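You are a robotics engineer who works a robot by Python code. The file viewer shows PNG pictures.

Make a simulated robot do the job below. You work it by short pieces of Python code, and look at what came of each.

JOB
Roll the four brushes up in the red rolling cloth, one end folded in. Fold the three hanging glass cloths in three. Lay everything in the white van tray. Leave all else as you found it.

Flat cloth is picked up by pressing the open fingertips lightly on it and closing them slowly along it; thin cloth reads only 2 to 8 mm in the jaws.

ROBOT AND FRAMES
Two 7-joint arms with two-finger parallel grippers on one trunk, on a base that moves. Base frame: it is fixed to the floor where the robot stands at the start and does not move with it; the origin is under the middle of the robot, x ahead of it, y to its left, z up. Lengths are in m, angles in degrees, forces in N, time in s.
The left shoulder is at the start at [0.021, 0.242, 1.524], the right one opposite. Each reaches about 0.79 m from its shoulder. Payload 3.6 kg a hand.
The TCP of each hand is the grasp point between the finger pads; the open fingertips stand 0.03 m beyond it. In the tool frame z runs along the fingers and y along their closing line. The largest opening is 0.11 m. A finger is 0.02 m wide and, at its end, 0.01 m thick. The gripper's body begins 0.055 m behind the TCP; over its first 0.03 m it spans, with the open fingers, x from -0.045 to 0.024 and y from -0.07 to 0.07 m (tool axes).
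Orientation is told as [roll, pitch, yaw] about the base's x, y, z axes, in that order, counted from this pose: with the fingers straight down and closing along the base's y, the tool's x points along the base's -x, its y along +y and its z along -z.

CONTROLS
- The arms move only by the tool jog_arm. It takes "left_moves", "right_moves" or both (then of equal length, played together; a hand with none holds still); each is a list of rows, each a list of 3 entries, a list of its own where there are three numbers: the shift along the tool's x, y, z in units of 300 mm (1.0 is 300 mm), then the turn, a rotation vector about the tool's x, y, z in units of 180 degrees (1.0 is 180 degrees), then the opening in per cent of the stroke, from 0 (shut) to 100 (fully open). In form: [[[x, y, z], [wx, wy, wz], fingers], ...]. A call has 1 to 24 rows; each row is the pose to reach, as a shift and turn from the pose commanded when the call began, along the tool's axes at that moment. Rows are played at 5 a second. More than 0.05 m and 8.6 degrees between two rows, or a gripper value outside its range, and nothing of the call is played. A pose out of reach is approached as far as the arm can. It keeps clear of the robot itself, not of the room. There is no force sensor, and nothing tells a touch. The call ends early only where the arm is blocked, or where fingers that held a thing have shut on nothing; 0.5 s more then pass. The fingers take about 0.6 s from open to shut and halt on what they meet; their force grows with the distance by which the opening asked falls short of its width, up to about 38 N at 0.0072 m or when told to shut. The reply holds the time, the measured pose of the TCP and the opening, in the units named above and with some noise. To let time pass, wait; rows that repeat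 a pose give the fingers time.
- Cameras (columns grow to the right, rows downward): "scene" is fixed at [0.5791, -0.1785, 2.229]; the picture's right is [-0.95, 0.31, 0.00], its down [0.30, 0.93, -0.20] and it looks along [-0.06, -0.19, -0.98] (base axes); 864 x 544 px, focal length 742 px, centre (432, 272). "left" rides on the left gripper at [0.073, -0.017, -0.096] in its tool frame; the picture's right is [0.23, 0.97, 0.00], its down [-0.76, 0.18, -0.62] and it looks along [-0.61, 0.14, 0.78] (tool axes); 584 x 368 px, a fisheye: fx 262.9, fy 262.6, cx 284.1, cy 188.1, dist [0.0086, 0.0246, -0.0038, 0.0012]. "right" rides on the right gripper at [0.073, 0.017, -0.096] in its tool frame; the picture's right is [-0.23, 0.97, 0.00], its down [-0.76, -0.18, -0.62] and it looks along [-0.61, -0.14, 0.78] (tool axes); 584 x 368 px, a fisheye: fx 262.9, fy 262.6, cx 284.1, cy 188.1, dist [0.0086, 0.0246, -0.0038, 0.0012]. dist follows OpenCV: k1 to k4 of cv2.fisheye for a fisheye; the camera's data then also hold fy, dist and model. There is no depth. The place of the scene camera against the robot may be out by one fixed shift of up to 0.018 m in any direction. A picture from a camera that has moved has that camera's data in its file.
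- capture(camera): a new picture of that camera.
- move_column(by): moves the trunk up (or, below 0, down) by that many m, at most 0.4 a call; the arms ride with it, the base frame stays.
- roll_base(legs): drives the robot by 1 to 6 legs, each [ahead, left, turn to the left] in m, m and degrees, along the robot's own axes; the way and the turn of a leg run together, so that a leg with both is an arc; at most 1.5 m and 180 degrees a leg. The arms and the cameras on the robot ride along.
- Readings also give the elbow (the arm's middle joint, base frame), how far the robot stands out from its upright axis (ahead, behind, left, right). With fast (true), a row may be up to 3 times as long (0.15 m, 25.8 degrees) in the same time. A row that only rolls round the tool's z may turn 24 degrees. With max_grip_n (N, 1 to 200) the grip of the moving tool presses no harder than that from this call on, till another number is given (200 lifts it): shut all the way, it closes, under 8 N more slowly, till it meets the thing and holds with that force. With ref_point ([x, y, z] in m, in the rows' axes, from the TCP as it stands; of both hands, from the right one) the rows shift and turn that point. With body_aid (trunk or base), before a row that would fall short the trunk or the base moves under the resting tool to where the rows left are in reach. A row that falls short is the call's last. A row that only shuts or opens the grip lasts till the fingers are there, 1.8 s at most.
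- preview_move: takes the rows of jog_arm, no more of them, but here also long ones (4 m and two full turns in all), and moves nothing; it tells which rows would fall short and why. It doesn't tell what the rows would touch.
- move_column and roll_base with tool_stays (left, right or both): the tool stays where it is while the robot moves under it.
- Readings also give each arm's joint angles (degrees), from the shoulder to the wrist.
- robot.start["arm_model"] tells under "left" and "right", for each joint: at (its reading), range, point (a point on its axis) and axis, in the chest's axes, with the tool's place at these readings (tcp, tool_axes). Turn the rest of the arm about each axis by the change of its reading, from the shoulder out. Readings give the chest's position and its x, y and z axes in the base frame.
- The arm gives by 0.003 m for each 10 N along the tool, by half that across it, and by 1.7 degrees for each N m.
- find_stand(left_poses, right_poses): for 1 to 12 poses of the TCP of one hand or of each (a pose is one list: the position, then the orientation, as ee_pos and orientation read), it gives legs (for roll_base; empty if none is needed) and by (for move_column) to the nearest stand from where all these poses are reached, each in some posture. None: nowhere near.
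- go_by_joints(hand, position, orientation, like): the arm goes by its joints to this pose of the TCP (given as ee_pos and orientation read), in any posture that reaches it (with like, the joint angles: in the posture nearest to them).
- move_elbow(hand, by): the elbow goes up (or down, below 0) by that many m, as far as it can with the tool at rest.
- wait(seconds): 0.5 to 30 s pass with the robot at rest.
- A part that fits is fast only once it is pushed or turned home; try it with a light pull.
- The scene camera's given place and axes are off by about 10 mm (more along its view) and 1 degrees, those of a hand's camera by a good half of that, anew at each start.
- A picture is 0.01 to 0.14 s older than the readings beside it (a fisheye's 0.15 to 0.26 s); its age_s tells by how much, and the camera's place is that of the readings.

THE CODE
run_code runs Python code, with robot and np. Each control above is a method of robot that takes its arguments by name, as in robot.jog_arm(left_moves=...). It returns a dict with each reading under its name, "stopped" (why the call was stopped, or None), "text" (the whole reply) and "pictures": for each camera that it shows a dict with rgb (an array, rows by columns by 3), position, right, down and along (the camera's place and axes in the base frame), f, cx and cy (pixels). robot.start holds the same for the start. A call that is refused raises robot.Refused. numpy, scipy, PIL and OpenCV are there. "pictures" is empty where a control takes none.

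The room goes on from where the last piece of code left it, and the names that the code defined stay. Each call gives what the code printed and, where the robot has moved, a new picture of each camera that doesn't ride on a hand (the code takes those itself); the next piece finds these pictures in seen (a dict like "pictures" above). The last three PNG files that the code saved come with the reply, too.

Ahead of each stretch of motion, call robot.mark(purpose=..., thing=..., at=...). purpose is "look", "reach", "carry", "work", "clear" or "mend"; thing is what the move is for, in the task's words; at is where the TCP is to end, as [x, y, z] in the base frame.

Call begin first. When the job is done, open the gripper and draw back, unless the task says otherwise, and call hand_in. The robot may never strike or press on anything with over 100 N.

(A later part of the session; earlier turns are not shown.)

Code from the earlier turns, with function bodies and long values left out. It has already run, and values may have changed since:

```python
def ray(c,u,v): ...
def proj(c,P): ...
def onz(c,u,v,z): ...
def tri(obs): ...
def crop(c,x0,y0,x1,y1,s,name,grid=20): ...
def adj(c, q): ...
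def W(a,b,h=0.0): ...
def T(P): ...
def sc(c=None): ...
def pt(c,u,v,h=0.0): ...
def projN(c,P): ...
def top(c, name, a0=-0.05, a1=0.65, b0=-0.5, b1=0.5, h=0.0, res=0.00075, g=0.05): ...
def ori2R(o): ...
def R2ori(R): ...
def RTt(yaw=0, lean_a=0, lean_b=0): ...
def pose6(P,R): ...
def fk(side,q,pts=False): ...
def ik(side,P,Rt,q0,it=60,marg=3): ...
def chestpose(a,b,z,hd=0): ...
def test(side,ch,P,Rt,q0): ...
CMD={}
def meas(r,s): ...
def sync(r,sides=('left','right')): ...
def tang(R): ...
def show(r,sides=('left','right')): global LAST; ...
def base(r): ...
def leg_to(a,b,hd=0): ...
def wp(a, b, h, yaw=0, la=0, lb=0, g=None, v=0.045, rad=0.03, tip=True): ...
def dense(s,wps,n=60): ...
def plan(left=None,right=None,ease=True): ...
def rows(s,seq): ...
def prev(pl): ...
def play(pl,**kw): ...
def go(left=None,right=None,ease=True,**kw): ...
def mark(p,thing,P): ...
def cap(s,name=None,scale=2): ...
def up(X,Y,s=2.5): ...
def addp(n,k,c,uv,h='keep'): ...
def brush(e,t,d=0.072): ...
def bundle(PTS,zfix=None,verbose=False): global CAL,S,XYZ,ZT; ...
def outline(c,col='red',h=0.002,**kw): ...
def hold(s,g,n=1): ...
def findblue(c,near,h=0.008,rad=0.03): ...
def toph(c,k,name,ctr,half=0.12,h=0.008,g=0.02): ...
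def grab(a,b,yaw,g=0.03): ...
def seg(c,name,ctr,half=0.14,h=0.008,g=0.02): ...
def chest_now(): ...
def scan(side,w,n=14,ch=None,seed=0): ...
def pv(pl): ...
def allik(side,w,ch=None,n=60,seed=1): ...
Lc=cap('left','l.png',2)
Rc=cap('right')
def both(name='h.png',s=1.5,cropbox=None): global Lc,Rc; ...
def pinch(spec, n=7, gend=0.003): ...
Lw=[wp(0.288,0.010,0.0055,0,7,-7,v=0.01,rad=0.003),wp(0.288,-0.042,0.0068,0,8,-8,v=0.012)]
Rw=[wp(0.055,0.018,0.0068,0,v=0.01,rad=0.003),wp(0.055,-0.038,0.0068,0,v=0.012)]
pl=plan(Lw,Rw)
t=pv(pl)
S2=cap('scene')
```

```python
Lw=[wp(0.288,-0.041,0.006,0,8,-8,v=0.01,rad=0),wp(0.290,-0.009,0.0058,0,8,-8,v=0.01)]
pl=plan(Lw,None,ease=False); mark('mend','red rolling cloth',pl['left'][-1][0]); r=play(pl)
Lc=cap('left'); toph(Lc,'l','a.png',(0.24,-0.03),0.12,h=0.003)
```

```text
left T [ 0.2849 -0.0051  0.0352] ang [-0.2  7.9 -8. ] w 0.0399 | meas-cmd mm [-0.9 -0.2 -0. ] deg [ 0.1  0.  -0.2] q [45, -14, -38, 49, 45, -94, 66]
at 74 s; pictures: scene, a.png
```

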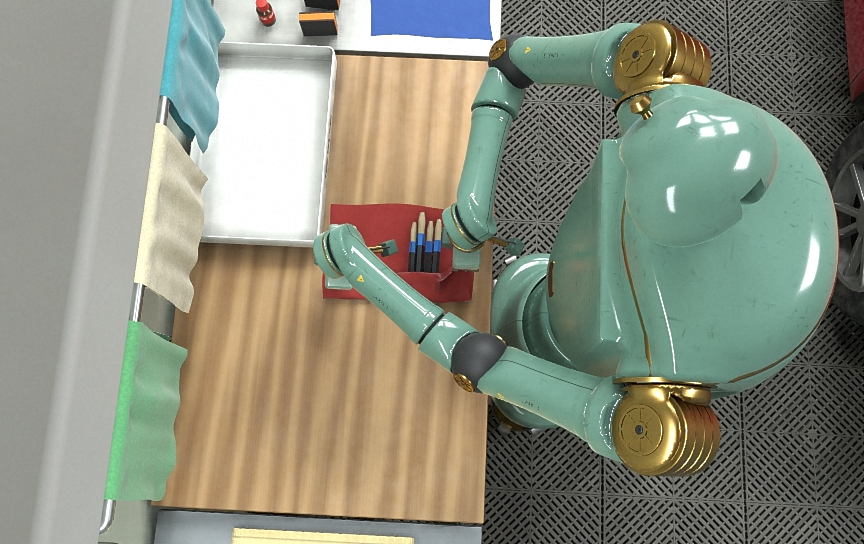

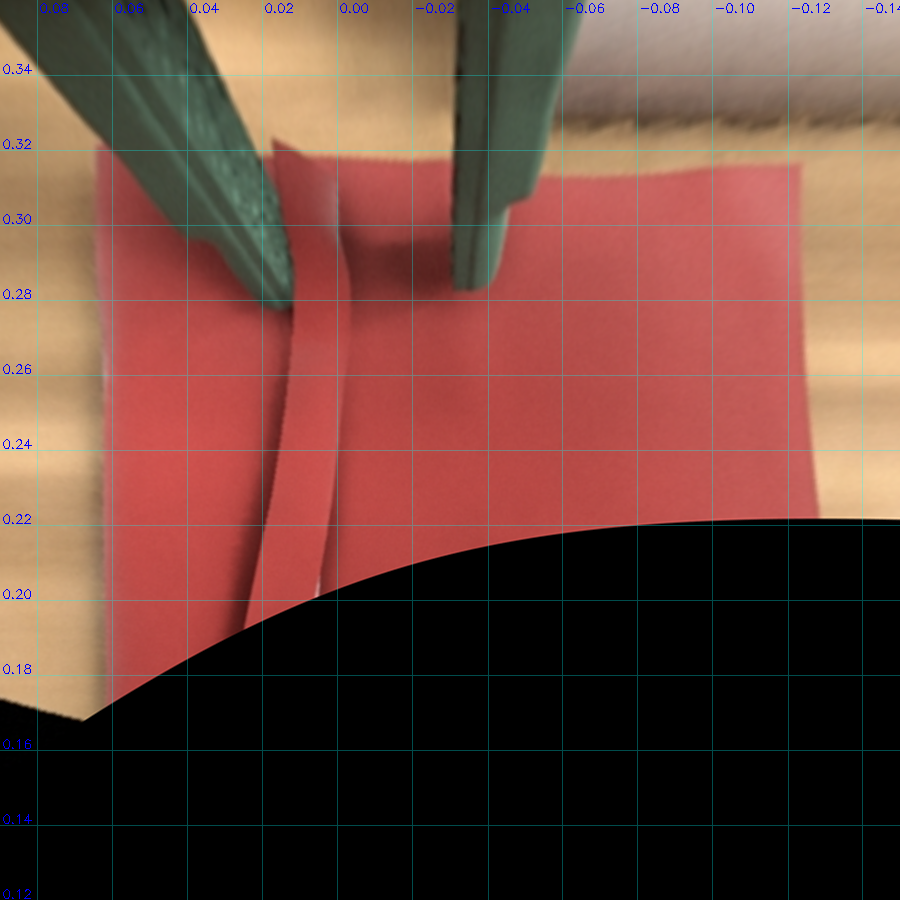

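```python
Lw=[wp(0.290,-0.007,0.045,0,6,-6,v=0.025,rad=0.025),wp(0.2,0.045,0.065,-45,0,0,g=0.034,rad=0.05),wp(0.056,0.036,0.04,-90)]
Rw=[wp(0.055,-0.04,0.045,0,v=0.025,rad=0.025),wp(0.05,-0.11,0.06,50,g=0.034,rad=0.03),wp(0.046,-0.10,0.04,90)]
pl=plan(Lw,Rw); t=pv(pl); print(t)
if t.startswith('every'):
    mark('reach','red rolling cloth',pl['right'][-1][0]); r=play(pl); both(s=1.5)
    toph(Lc,'l','a.png',(0.1,-0.01),0.12,h=0.003); toph(Rc,'r','b.png',(0.1,-0.06),0.12,h=0.006)
```

```text
every row is in reach
left T [0.055  0.0359 0.0697] ang [-89.8  -0.1  -0.2] w 0.0339 | meas-cmd mm [-1.  -0.1 -0.3] deg [-0.2  0.1  0.2] q [28, 7, -64, 108, 83, -144, 38]
right T [ 0.0461 -0.0995  0.0696] ang [89.7 -0.1 -0.2] w 0.0339 | meas-cmd mm [ 0.1  0.5 -0.4] deg [-0.2  0.1 -0.3] q [44, 40, -80, 126, 83, -113, 29]
at 78 s; pictures: scene, h.png, a.png, b.png
```

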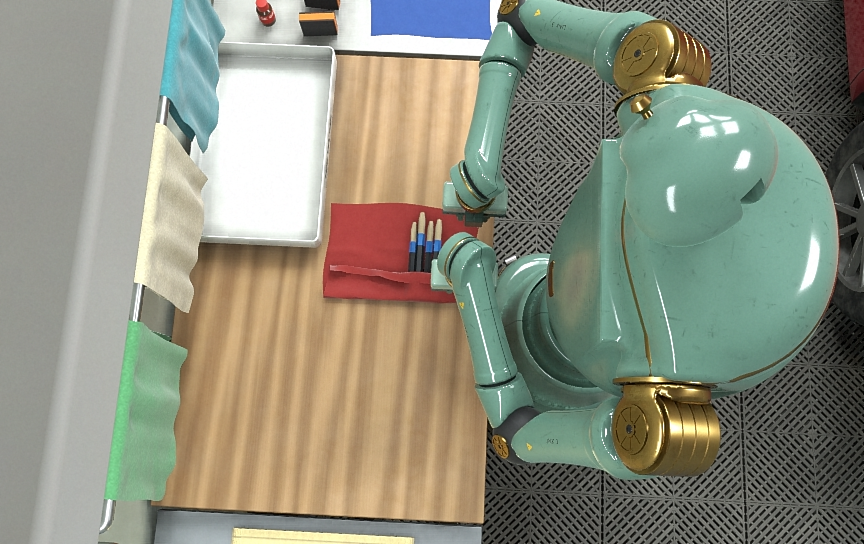

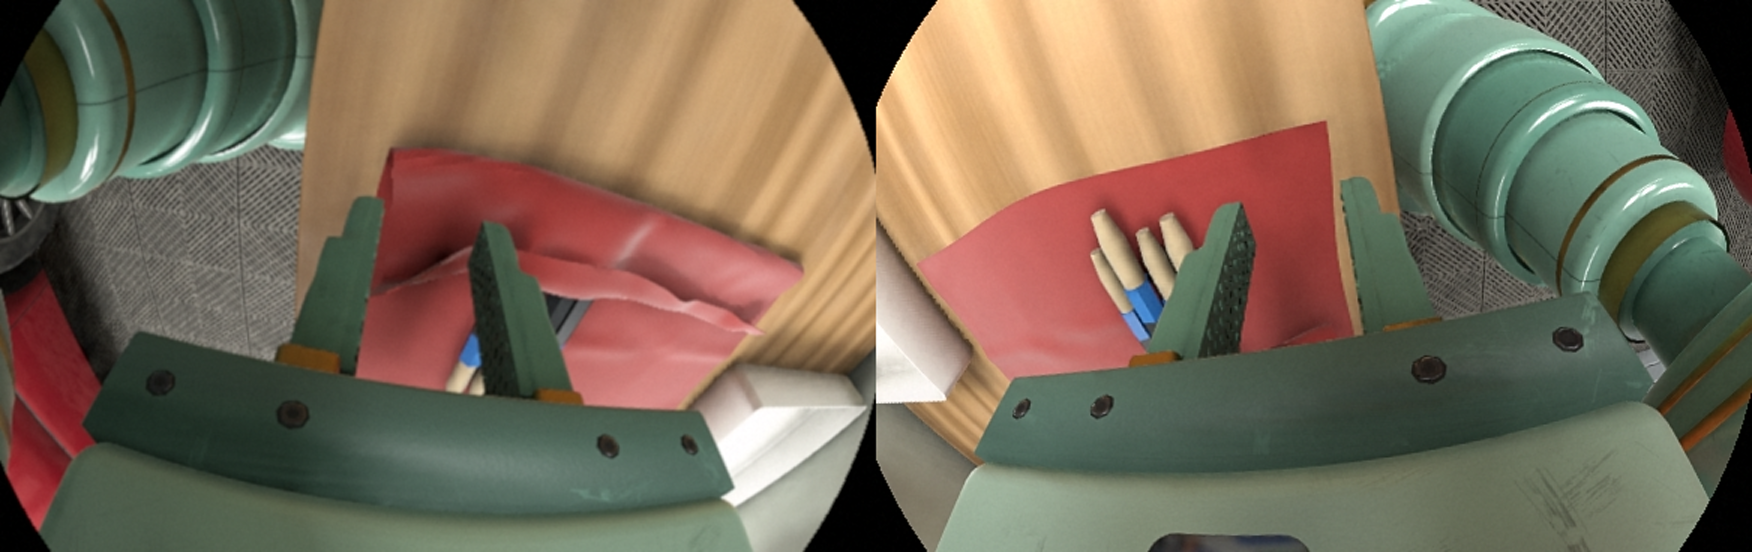

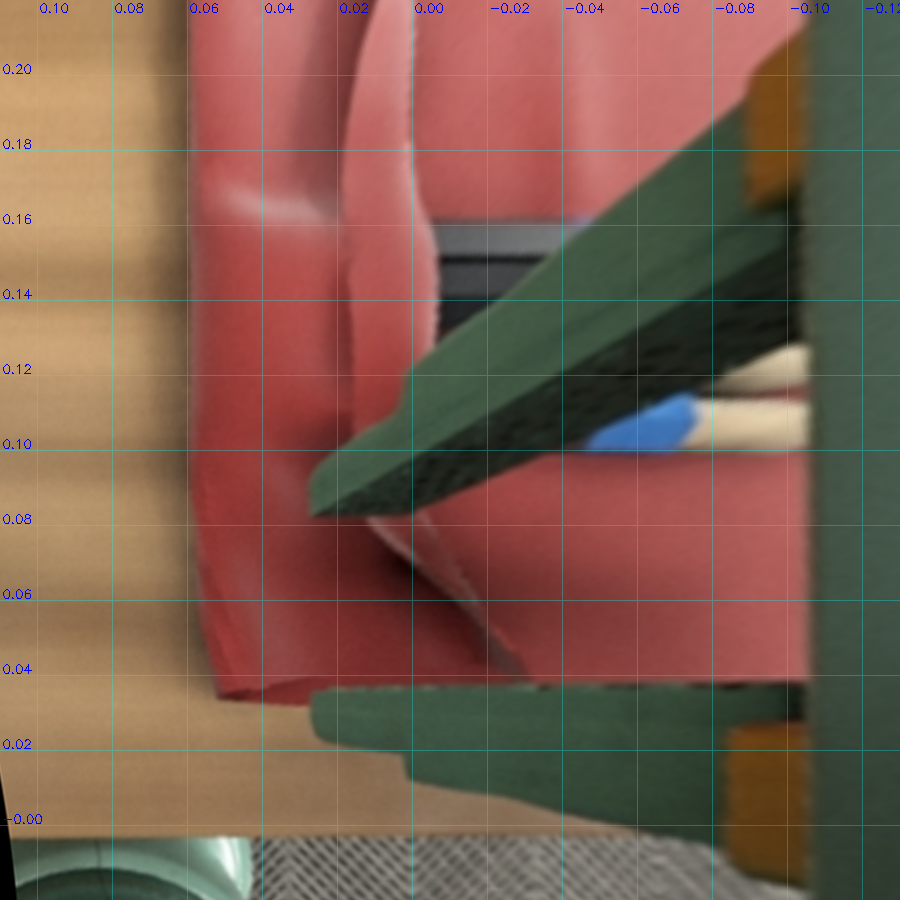

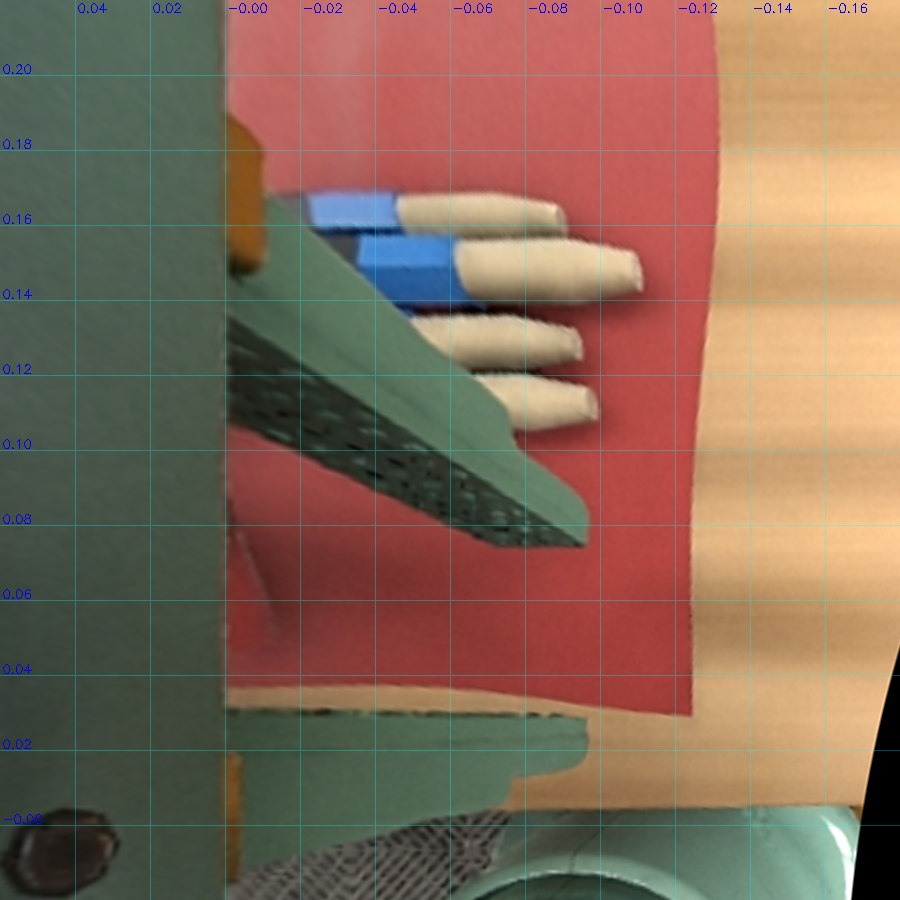

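```python
G0=0.034
Lw=[wp(0.0475,0.031,0.012,-90,v=0.02,rad=0),wp(0.0475,0.031,0.0,-90,v=0.007)]
Rw=[wp(0.046,-0.101,0.015,90,v=0.02,rad=0),wp(0.046,-0.101,0.002,90,v=0.007)]
pl=plan(Lw,Rw,ease=False); mark('reach','red rolling cloth',pl['right'][-1][0]); r=play(pl)
both(s=2.5,cropbox=(130,30,450,280))
```

```text
left T [0.0468 0.0308 0.0315] ang [-90.   -0.   -0.1] w 0.0339 | meas-cmd mm [-0.7 -0.2  1.5] deg [-0.1 -0.  -0. ] q [26, 7, -66, 103, 72, -132, 28]
right T [ 0.0457 -0.1012  0.0334] ang [90.2  0.  -0.2] w 0.0339 | meas-cmd mm [-0.3 -0.2  1.4] deg [-0.2 -0.   0.2] q [39, 40, -79, 121, 76, -108, 22]
at 79 s; pictures: scene, h.png
```

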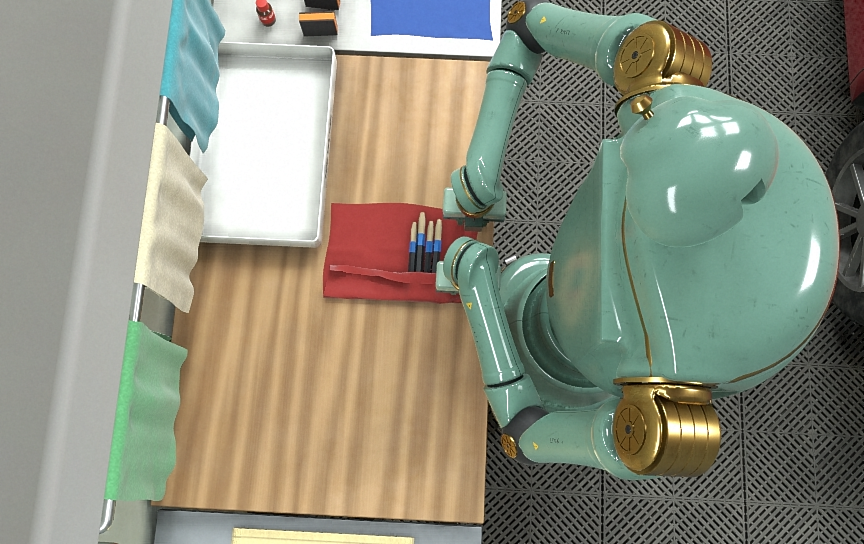

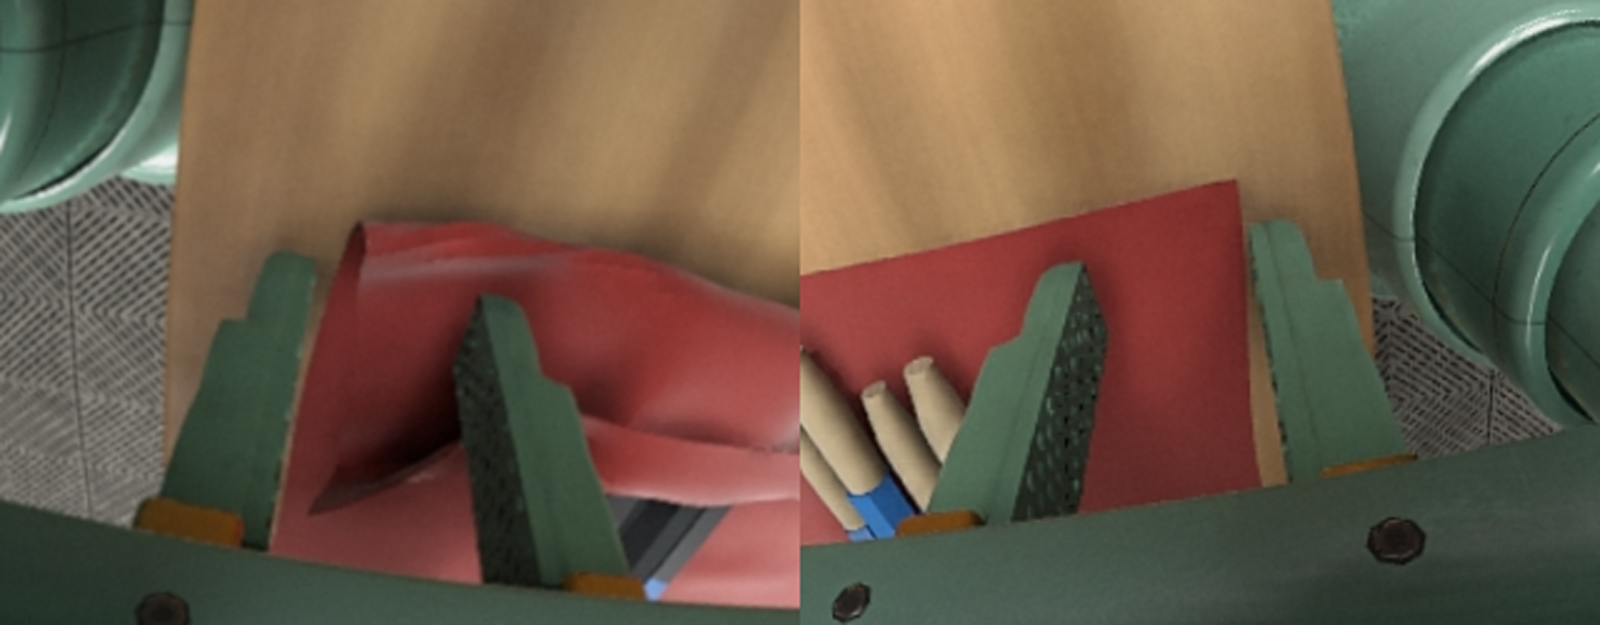

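```python
pl=pinch({'left':(*CMD['left'],G0,(0.015,0,0)),'right':(*CMD['right'],G0,(0.015,0,0))},n=6)
mark('work','red rolling cloth',pl['right'][-1][0]); r=play(pl)
both(s=2.5,cropbox=(130,30,450,280))
```

```text
left T [0.0608 0.0301 0.0317] ang [-90.2  -0.1  -0.3] w 0.0046 | meas-cmd mm [-1.7 -0.9  1.7] deg [-0.3  0.1 -0.2] q [27, 7, -65, 101, 72, -130, 26]
right T [ 0.0597 -0.1006  0.0333] ang [90.3 -0.   0.1] w 0.0021 | meas-cmd mm [-1.3  0.4  1.3] deg [0.1 0.  0.3] q [40, 39, -78, 118, 77, -107, 19]
at 81 s; pictures: scene, h.png
```

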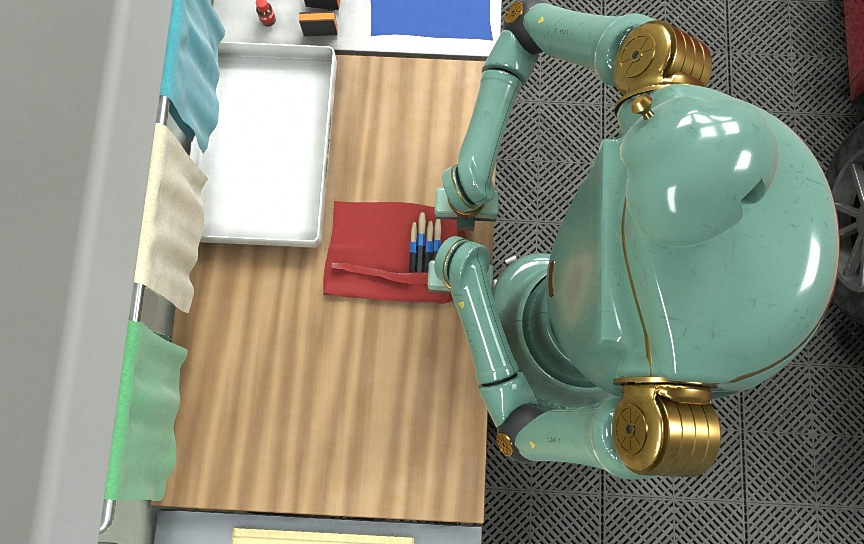

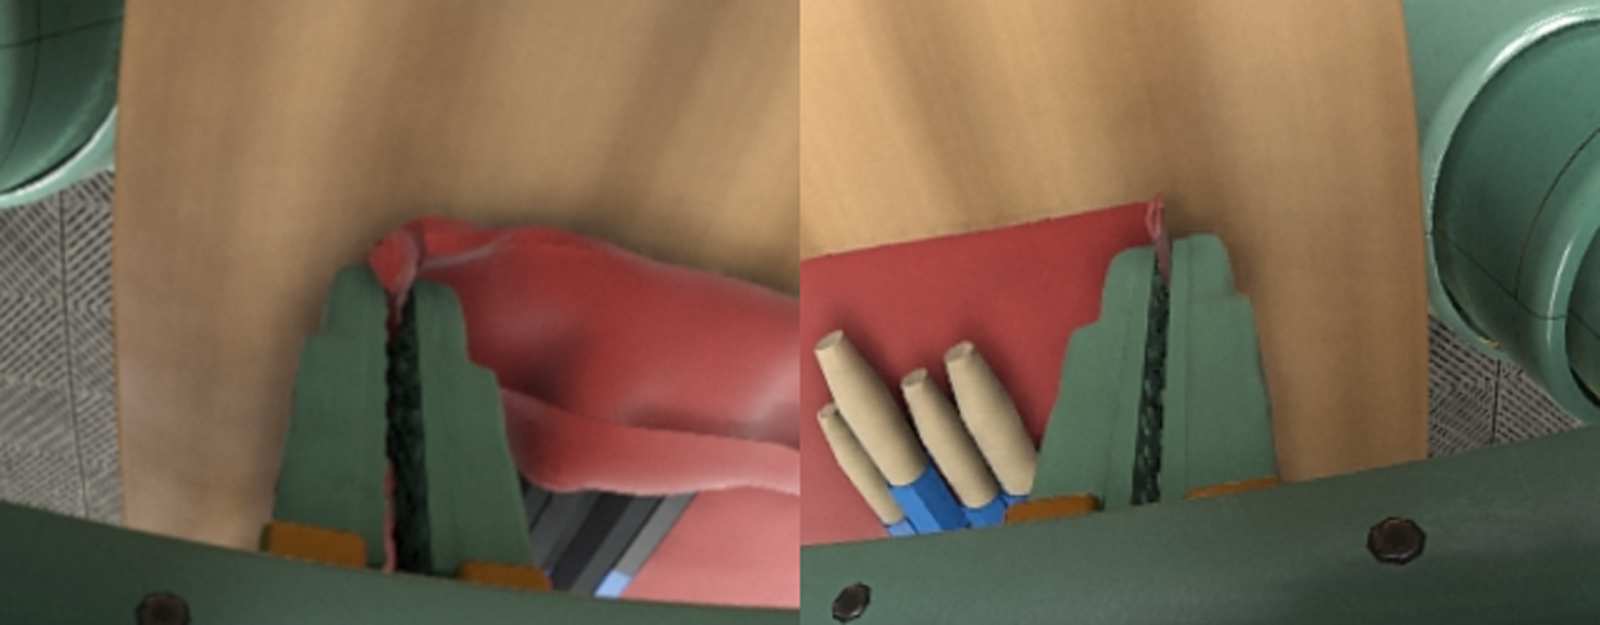

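```python
arc=[(0.068,0.022),(0.085,0.046),(0.108,0.062)]
Lw=[wp(a,0.031,h+0.001,-90,v=0.012,rad=0.012) for a,h in arc]
Rw=[wp(a+0.001,-0.102,h+0.003,90,v=0.012,rad=0.012) for a,h in arc]
pl=plan(Lw,Rw); mark('work','red rolling cloth',pl['right'][-1][0]); r=play(pl)
both(s=2.5,cropbox=(130,0,480,280))
```

```text
left T [0.1073 0.0311 0.0933] ang [-90.2  -0.1   0. ] w 0.0042 | meas-cmd mm [-0.7  0.1  0.3] deg [ 0.   0.1 -0.2] q [38, 6, -62, 101, 90, -142, 36]
right T [ 0.1091 -0.1019  0.0957] ang [90.3 -0.1 -0. ] w 0.0021 | meas-cmd mm [0.1 0.1 0.7] deg [-0.   0.1  0.3] q [51, 38, -75, 118, 92, -114, 22]
at 83 s; pictures: scene, h.png
```

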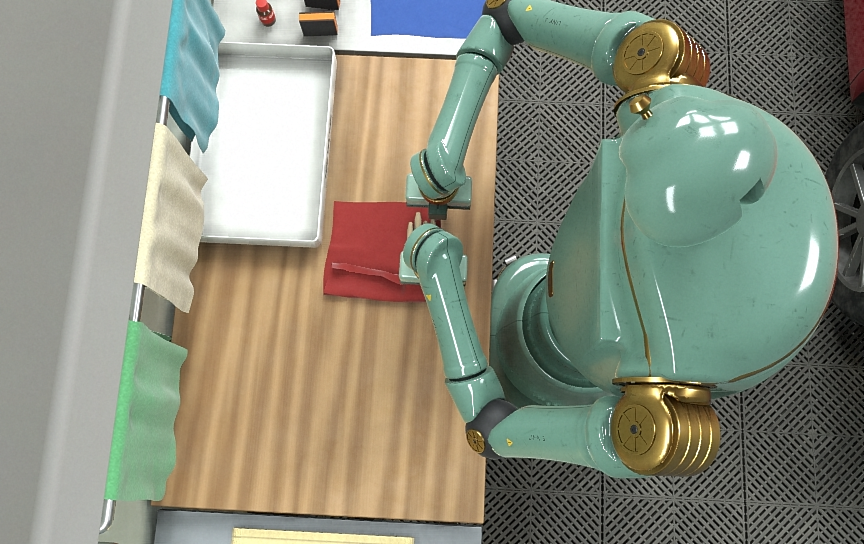

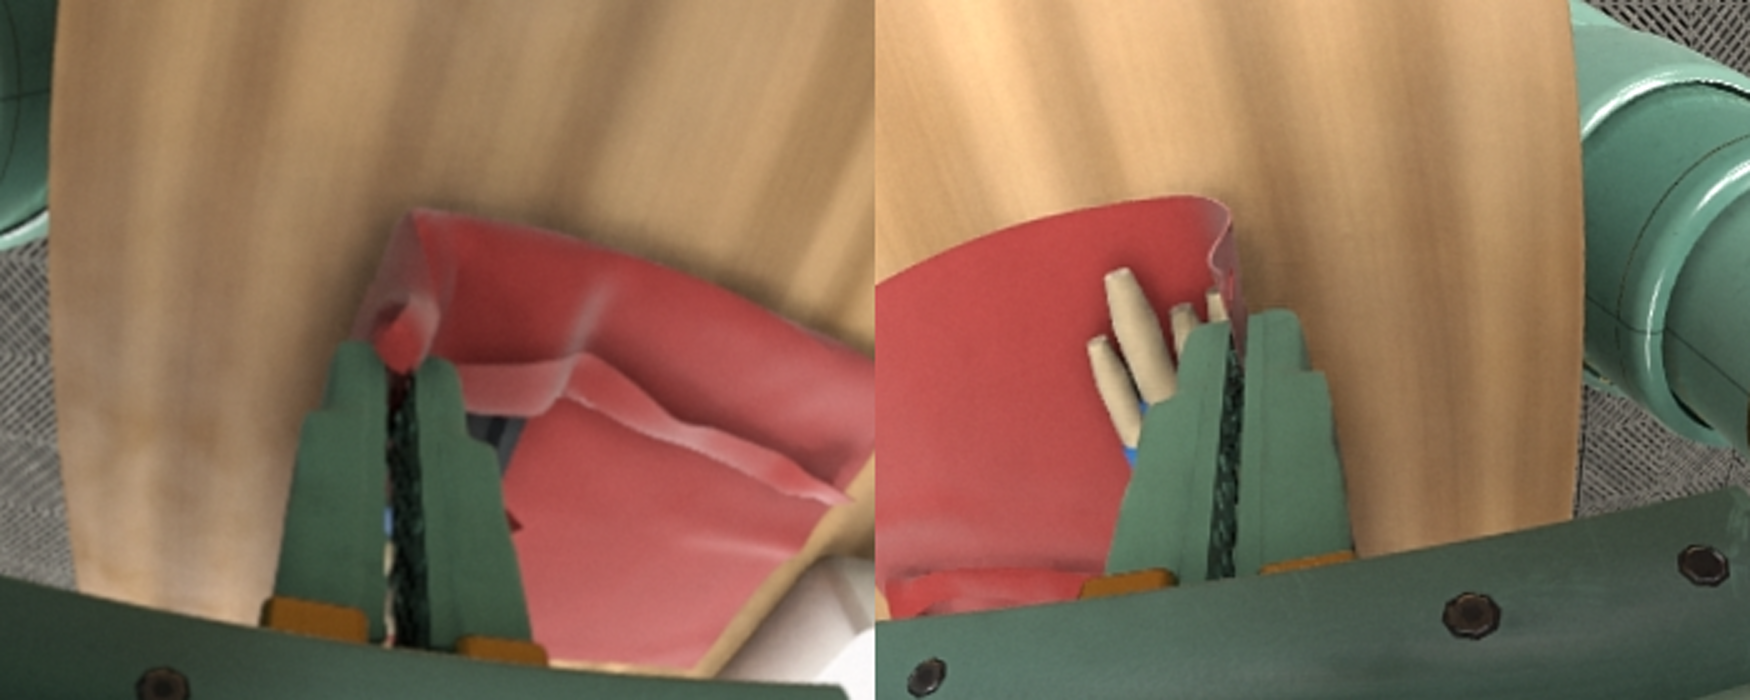

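```python
arc=[(0.135,0.061),(0.158,0.047),(0.171,0.026)]
Lw=[wp(a,0.031,h+0.001,-90,v=0.01,rad=0.012) for a,h in arc]
Rw=[wp(a+0.002,-0.103,h+0.003,90,v=0.01,rad=0.012) for a,h in arc]
pl=plan(Lw,Rw); mark('work','red rolling cloth',pl['right'][-1][0]); r=play(pl)
both(s=2.5,cropbox=(130,0,480,280))
```

```text
left T [0.1706 0.0312 0.0568] ang [-90.2  -0.1   0. ] w 0.0042 | meas-cmd mm [-0.4  0.2 -0.2] deg [ 0.   0.1 -0.2] q [40, 2, -58, 84, 76, -126, 13]
right T [ 0.1725 -0.1028  0.0595] ang [90.3 -0.1 -0. ] w 0.0021 | meas-cmd mm [-0.5  0.2  0.5] deg [-0.   0.1  0.3] q [50, 33, -72, 100, 88, -107, 6]
at 85 s; pictures: scene, h.png
```

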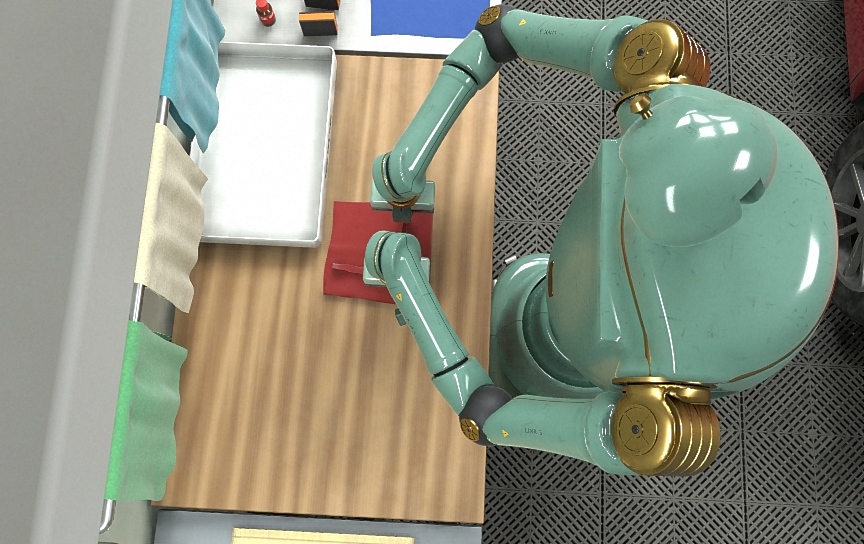

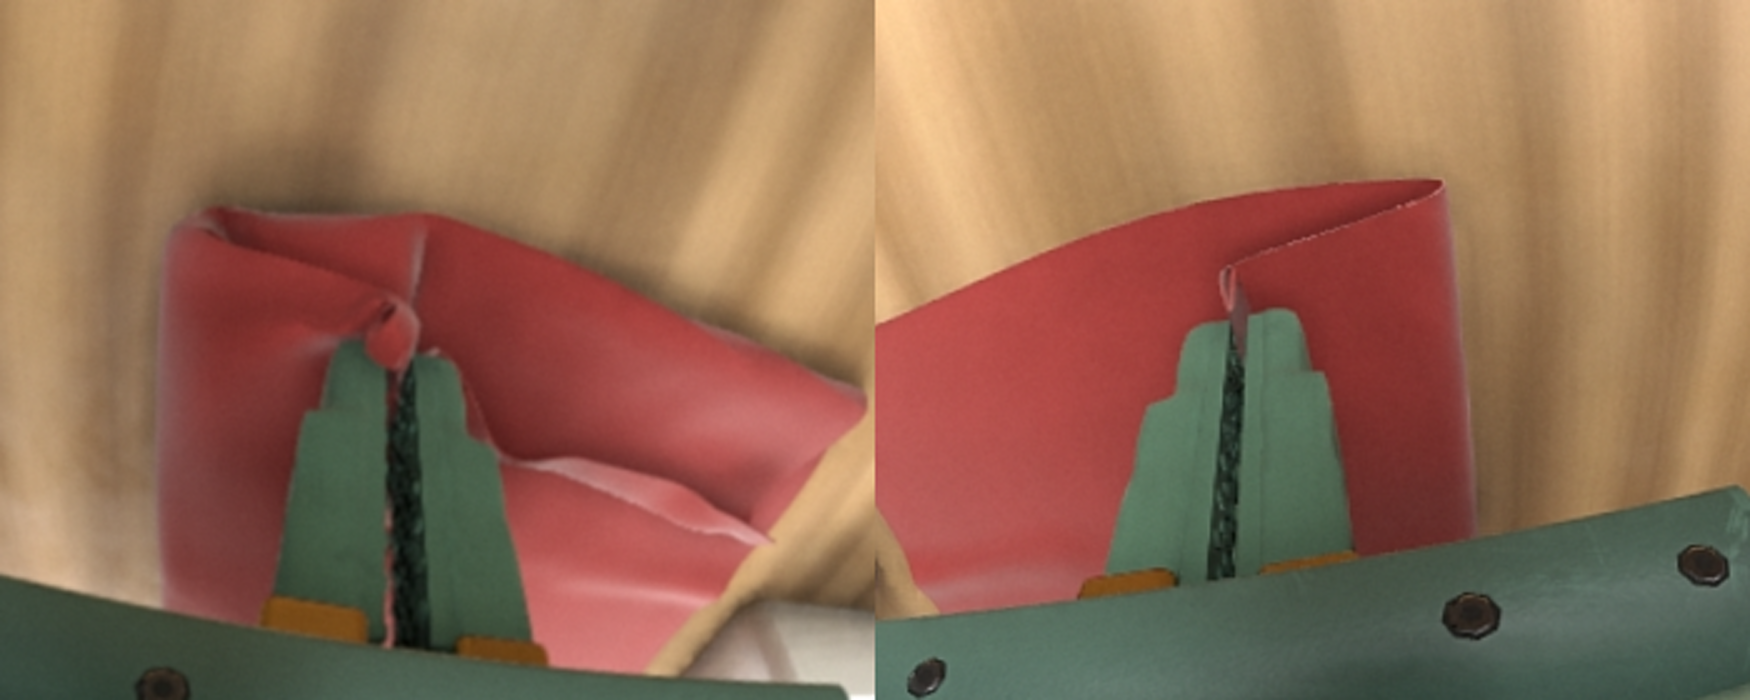

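```python
toph(Lc,'l','a.png',(0.19,0.0),0.12,h=0.012); toph(Rc,'r','b.png',(0.19,-0.07),0.12,h=0.012); S2=cap('scene'); seg(S2,'c.png',(0.19,-0.03),0.16,h=0.012)
```

```text
at 85 s; pictures: a.png, b.png, c.png
```

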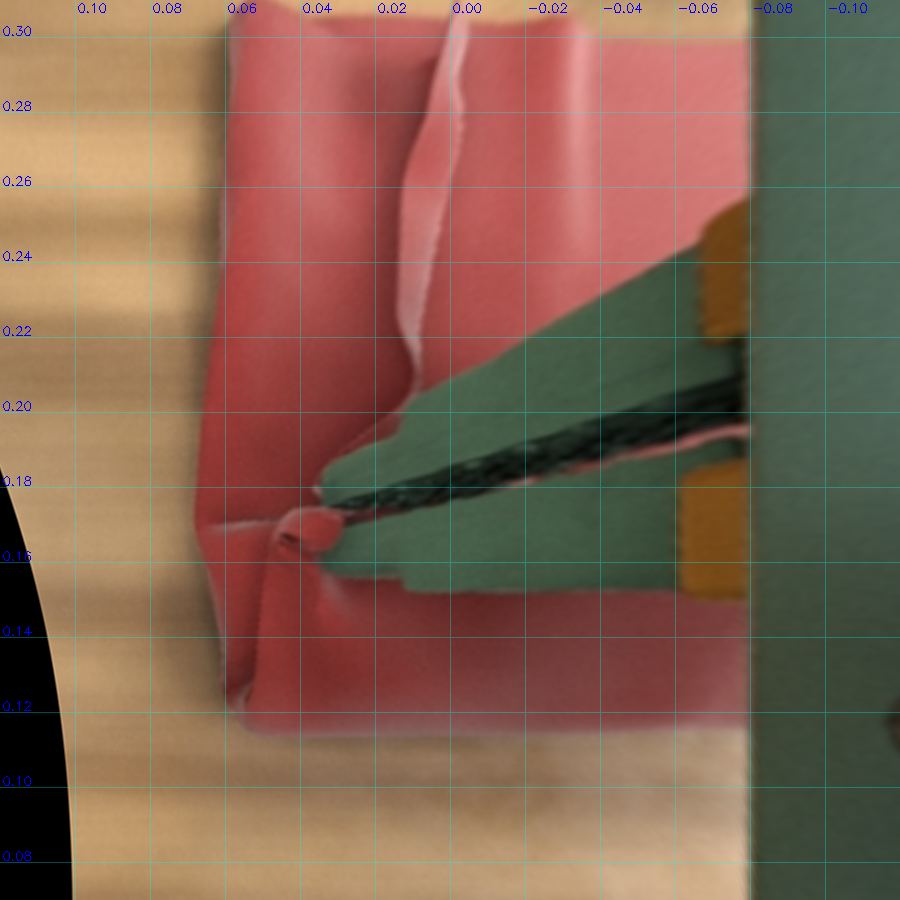

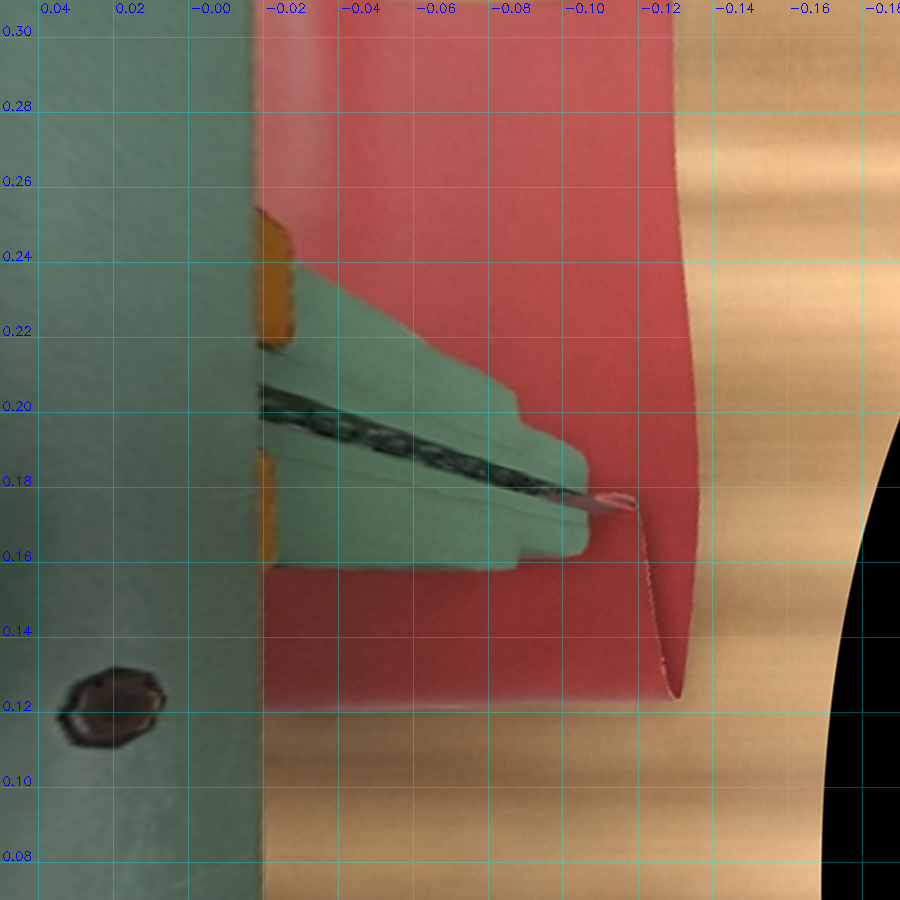

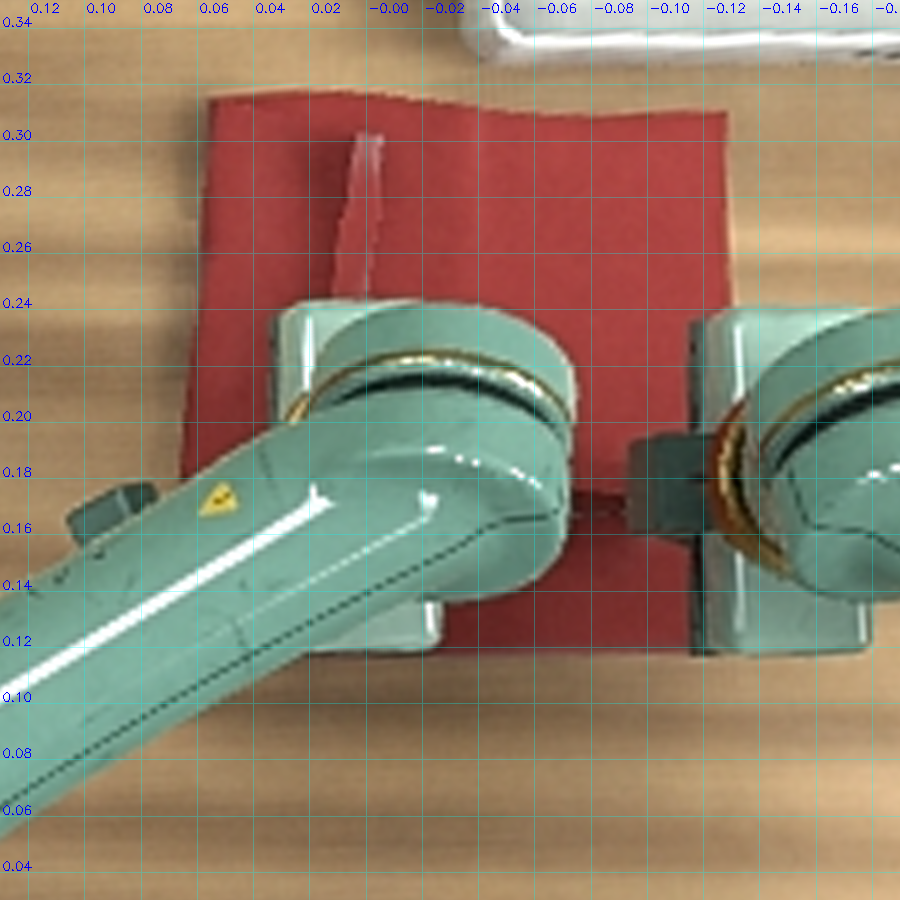

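```python
Lw=[wp(0.176,0.031,0.022,-90,v=0.008,rad=0),wp(0.183,0.031,0.022,-90,g=0.024,v=0.008,rad=0.003),wp(0.19,0.032,0.06,-90,g=0.034,v=0.025,rad=0.025),wp(0.29,0.036,0.06,-90,rad=0.02),wp(0.298,0.036,0.035,-90,v=0.025)]
Rw=[wp(0.178,-0.103,0.024,90,v=0.008,rad=0),wp(0.185,-0.103,0.024,90,g=0.024,v=0.008,rad=0.003),wp(0.19,-0.102,0.062,90,g=0.034,v=0.025,rad=0.025),wp(0.28,-0.10,0.062,90,rad=0.02),wp(0.285,-0.10,0.038,90,v=0.025)]
pl=plan(Lw,Rw); t=pv(pl); print(t)
if t.startswith('every'):
    mark('clear','red rolling cloth',pl['right'][-1][0]); r=play(pl); both(s=1.5)
    toph(Lc,'l','a.png',(0.23,0.0),0.12,h=0.003); toph(Rc,'r','b.png',(0.23,-0.07),0.12,h=0.006)
```

```text
every row is in reach
left T [0.2976 0.0353 0.0642] ang [-90.4  -0.3   0.1] w 0.0336 | meas-cmd mm [-0.4 -0.7 -0.8] deg [ 0.1  0.3 -0.4] q [58, -10, -53, 40, 68, -104, -18]
right T [ 0.285 -0.1    0.068] ang [90.  -0.3 -0.1] w 0.0339 | meas-cmd mm [ 0.  0. -0.] deg [-0.1  0.3 -0. ] q [59, 20, -68, 70, 89, -104, -13]
at 87 s; pictures: scene, h.png, a.png, b.png
```

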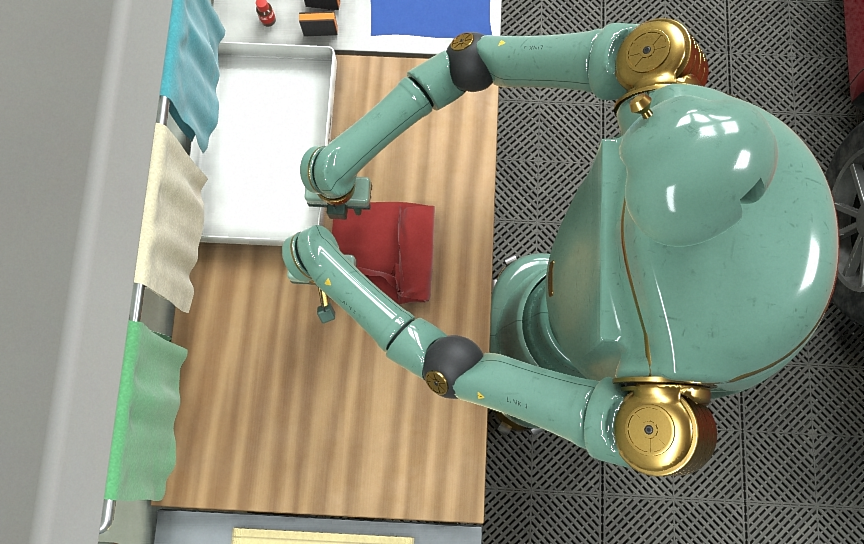

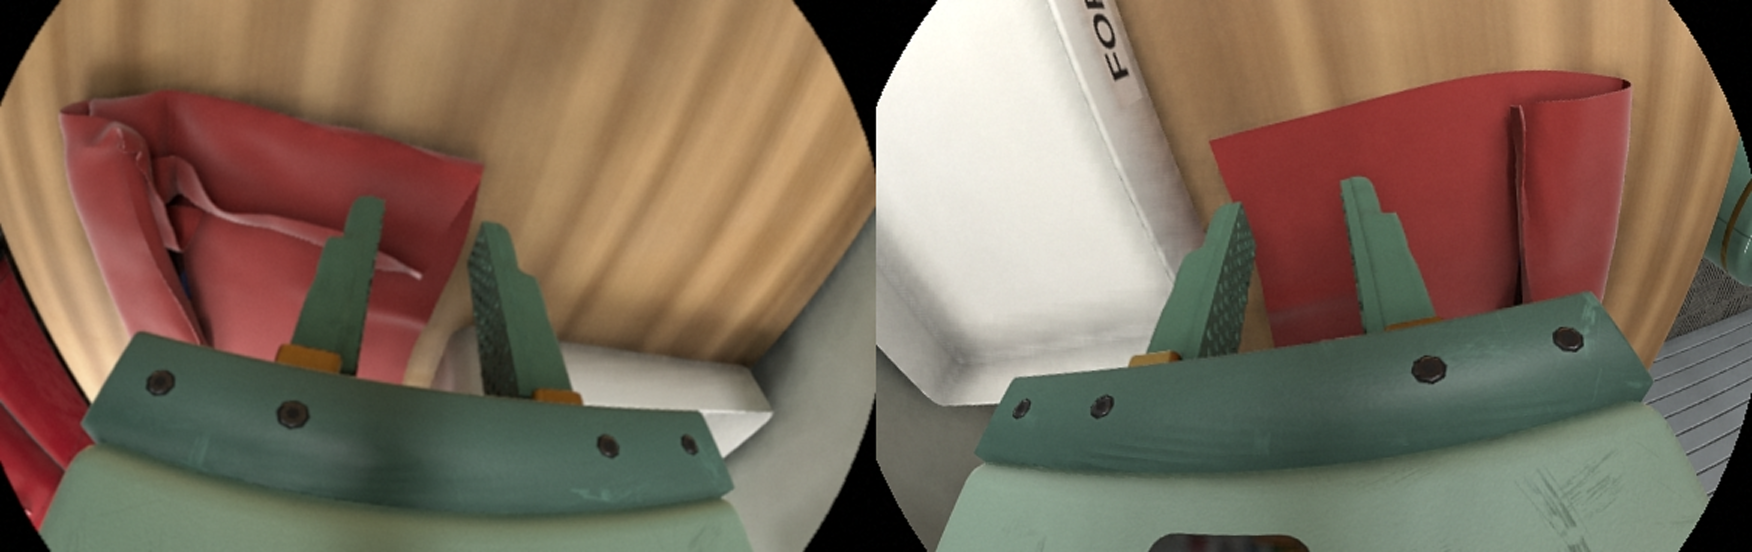

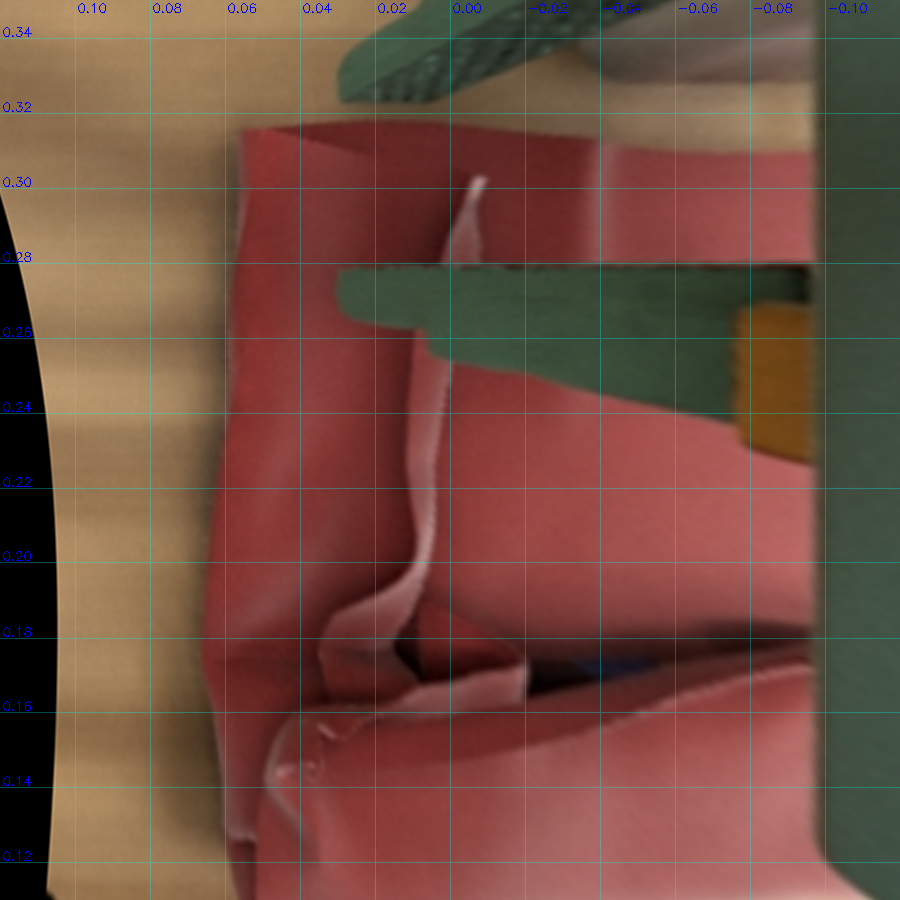

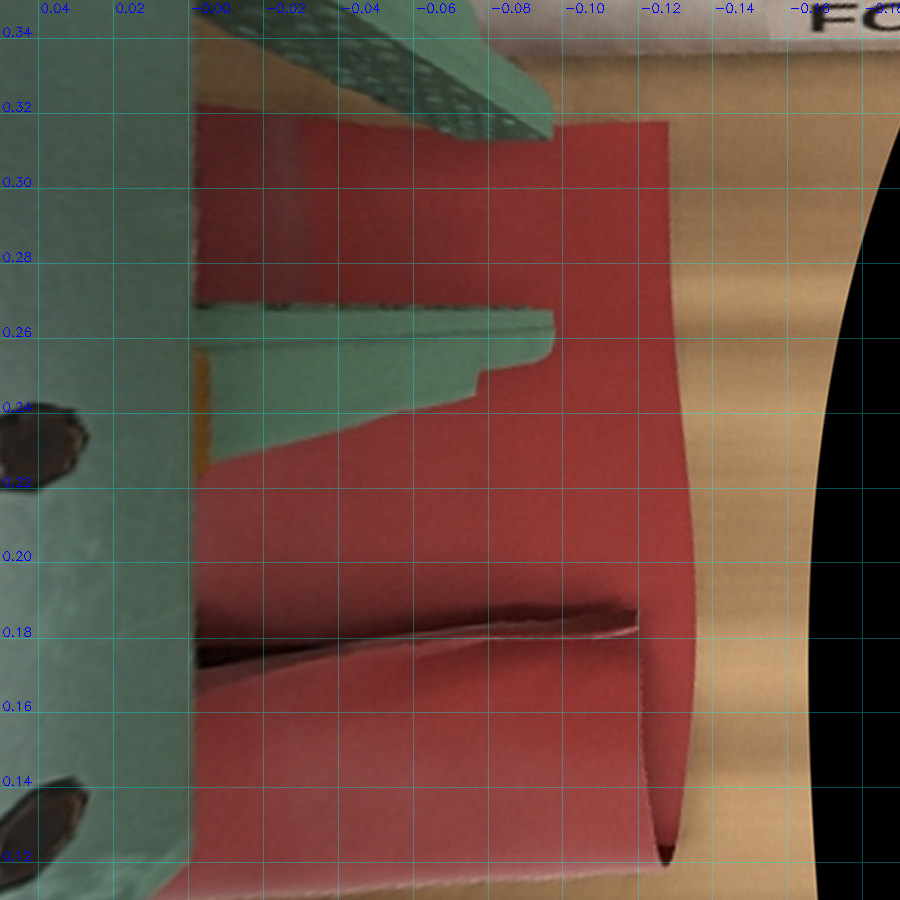

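```python
S2=cap('scene'); seg(S2,'c.png',(0.19,-0.03),0.14,h=0.012)
crop(Lc,20,40,260,260,5,'a.png',0); crop(Rc,340,20,560,240,5,'b.png',0)
```

```text
at 87 s; pictures: c.png, a.png, b.png
```

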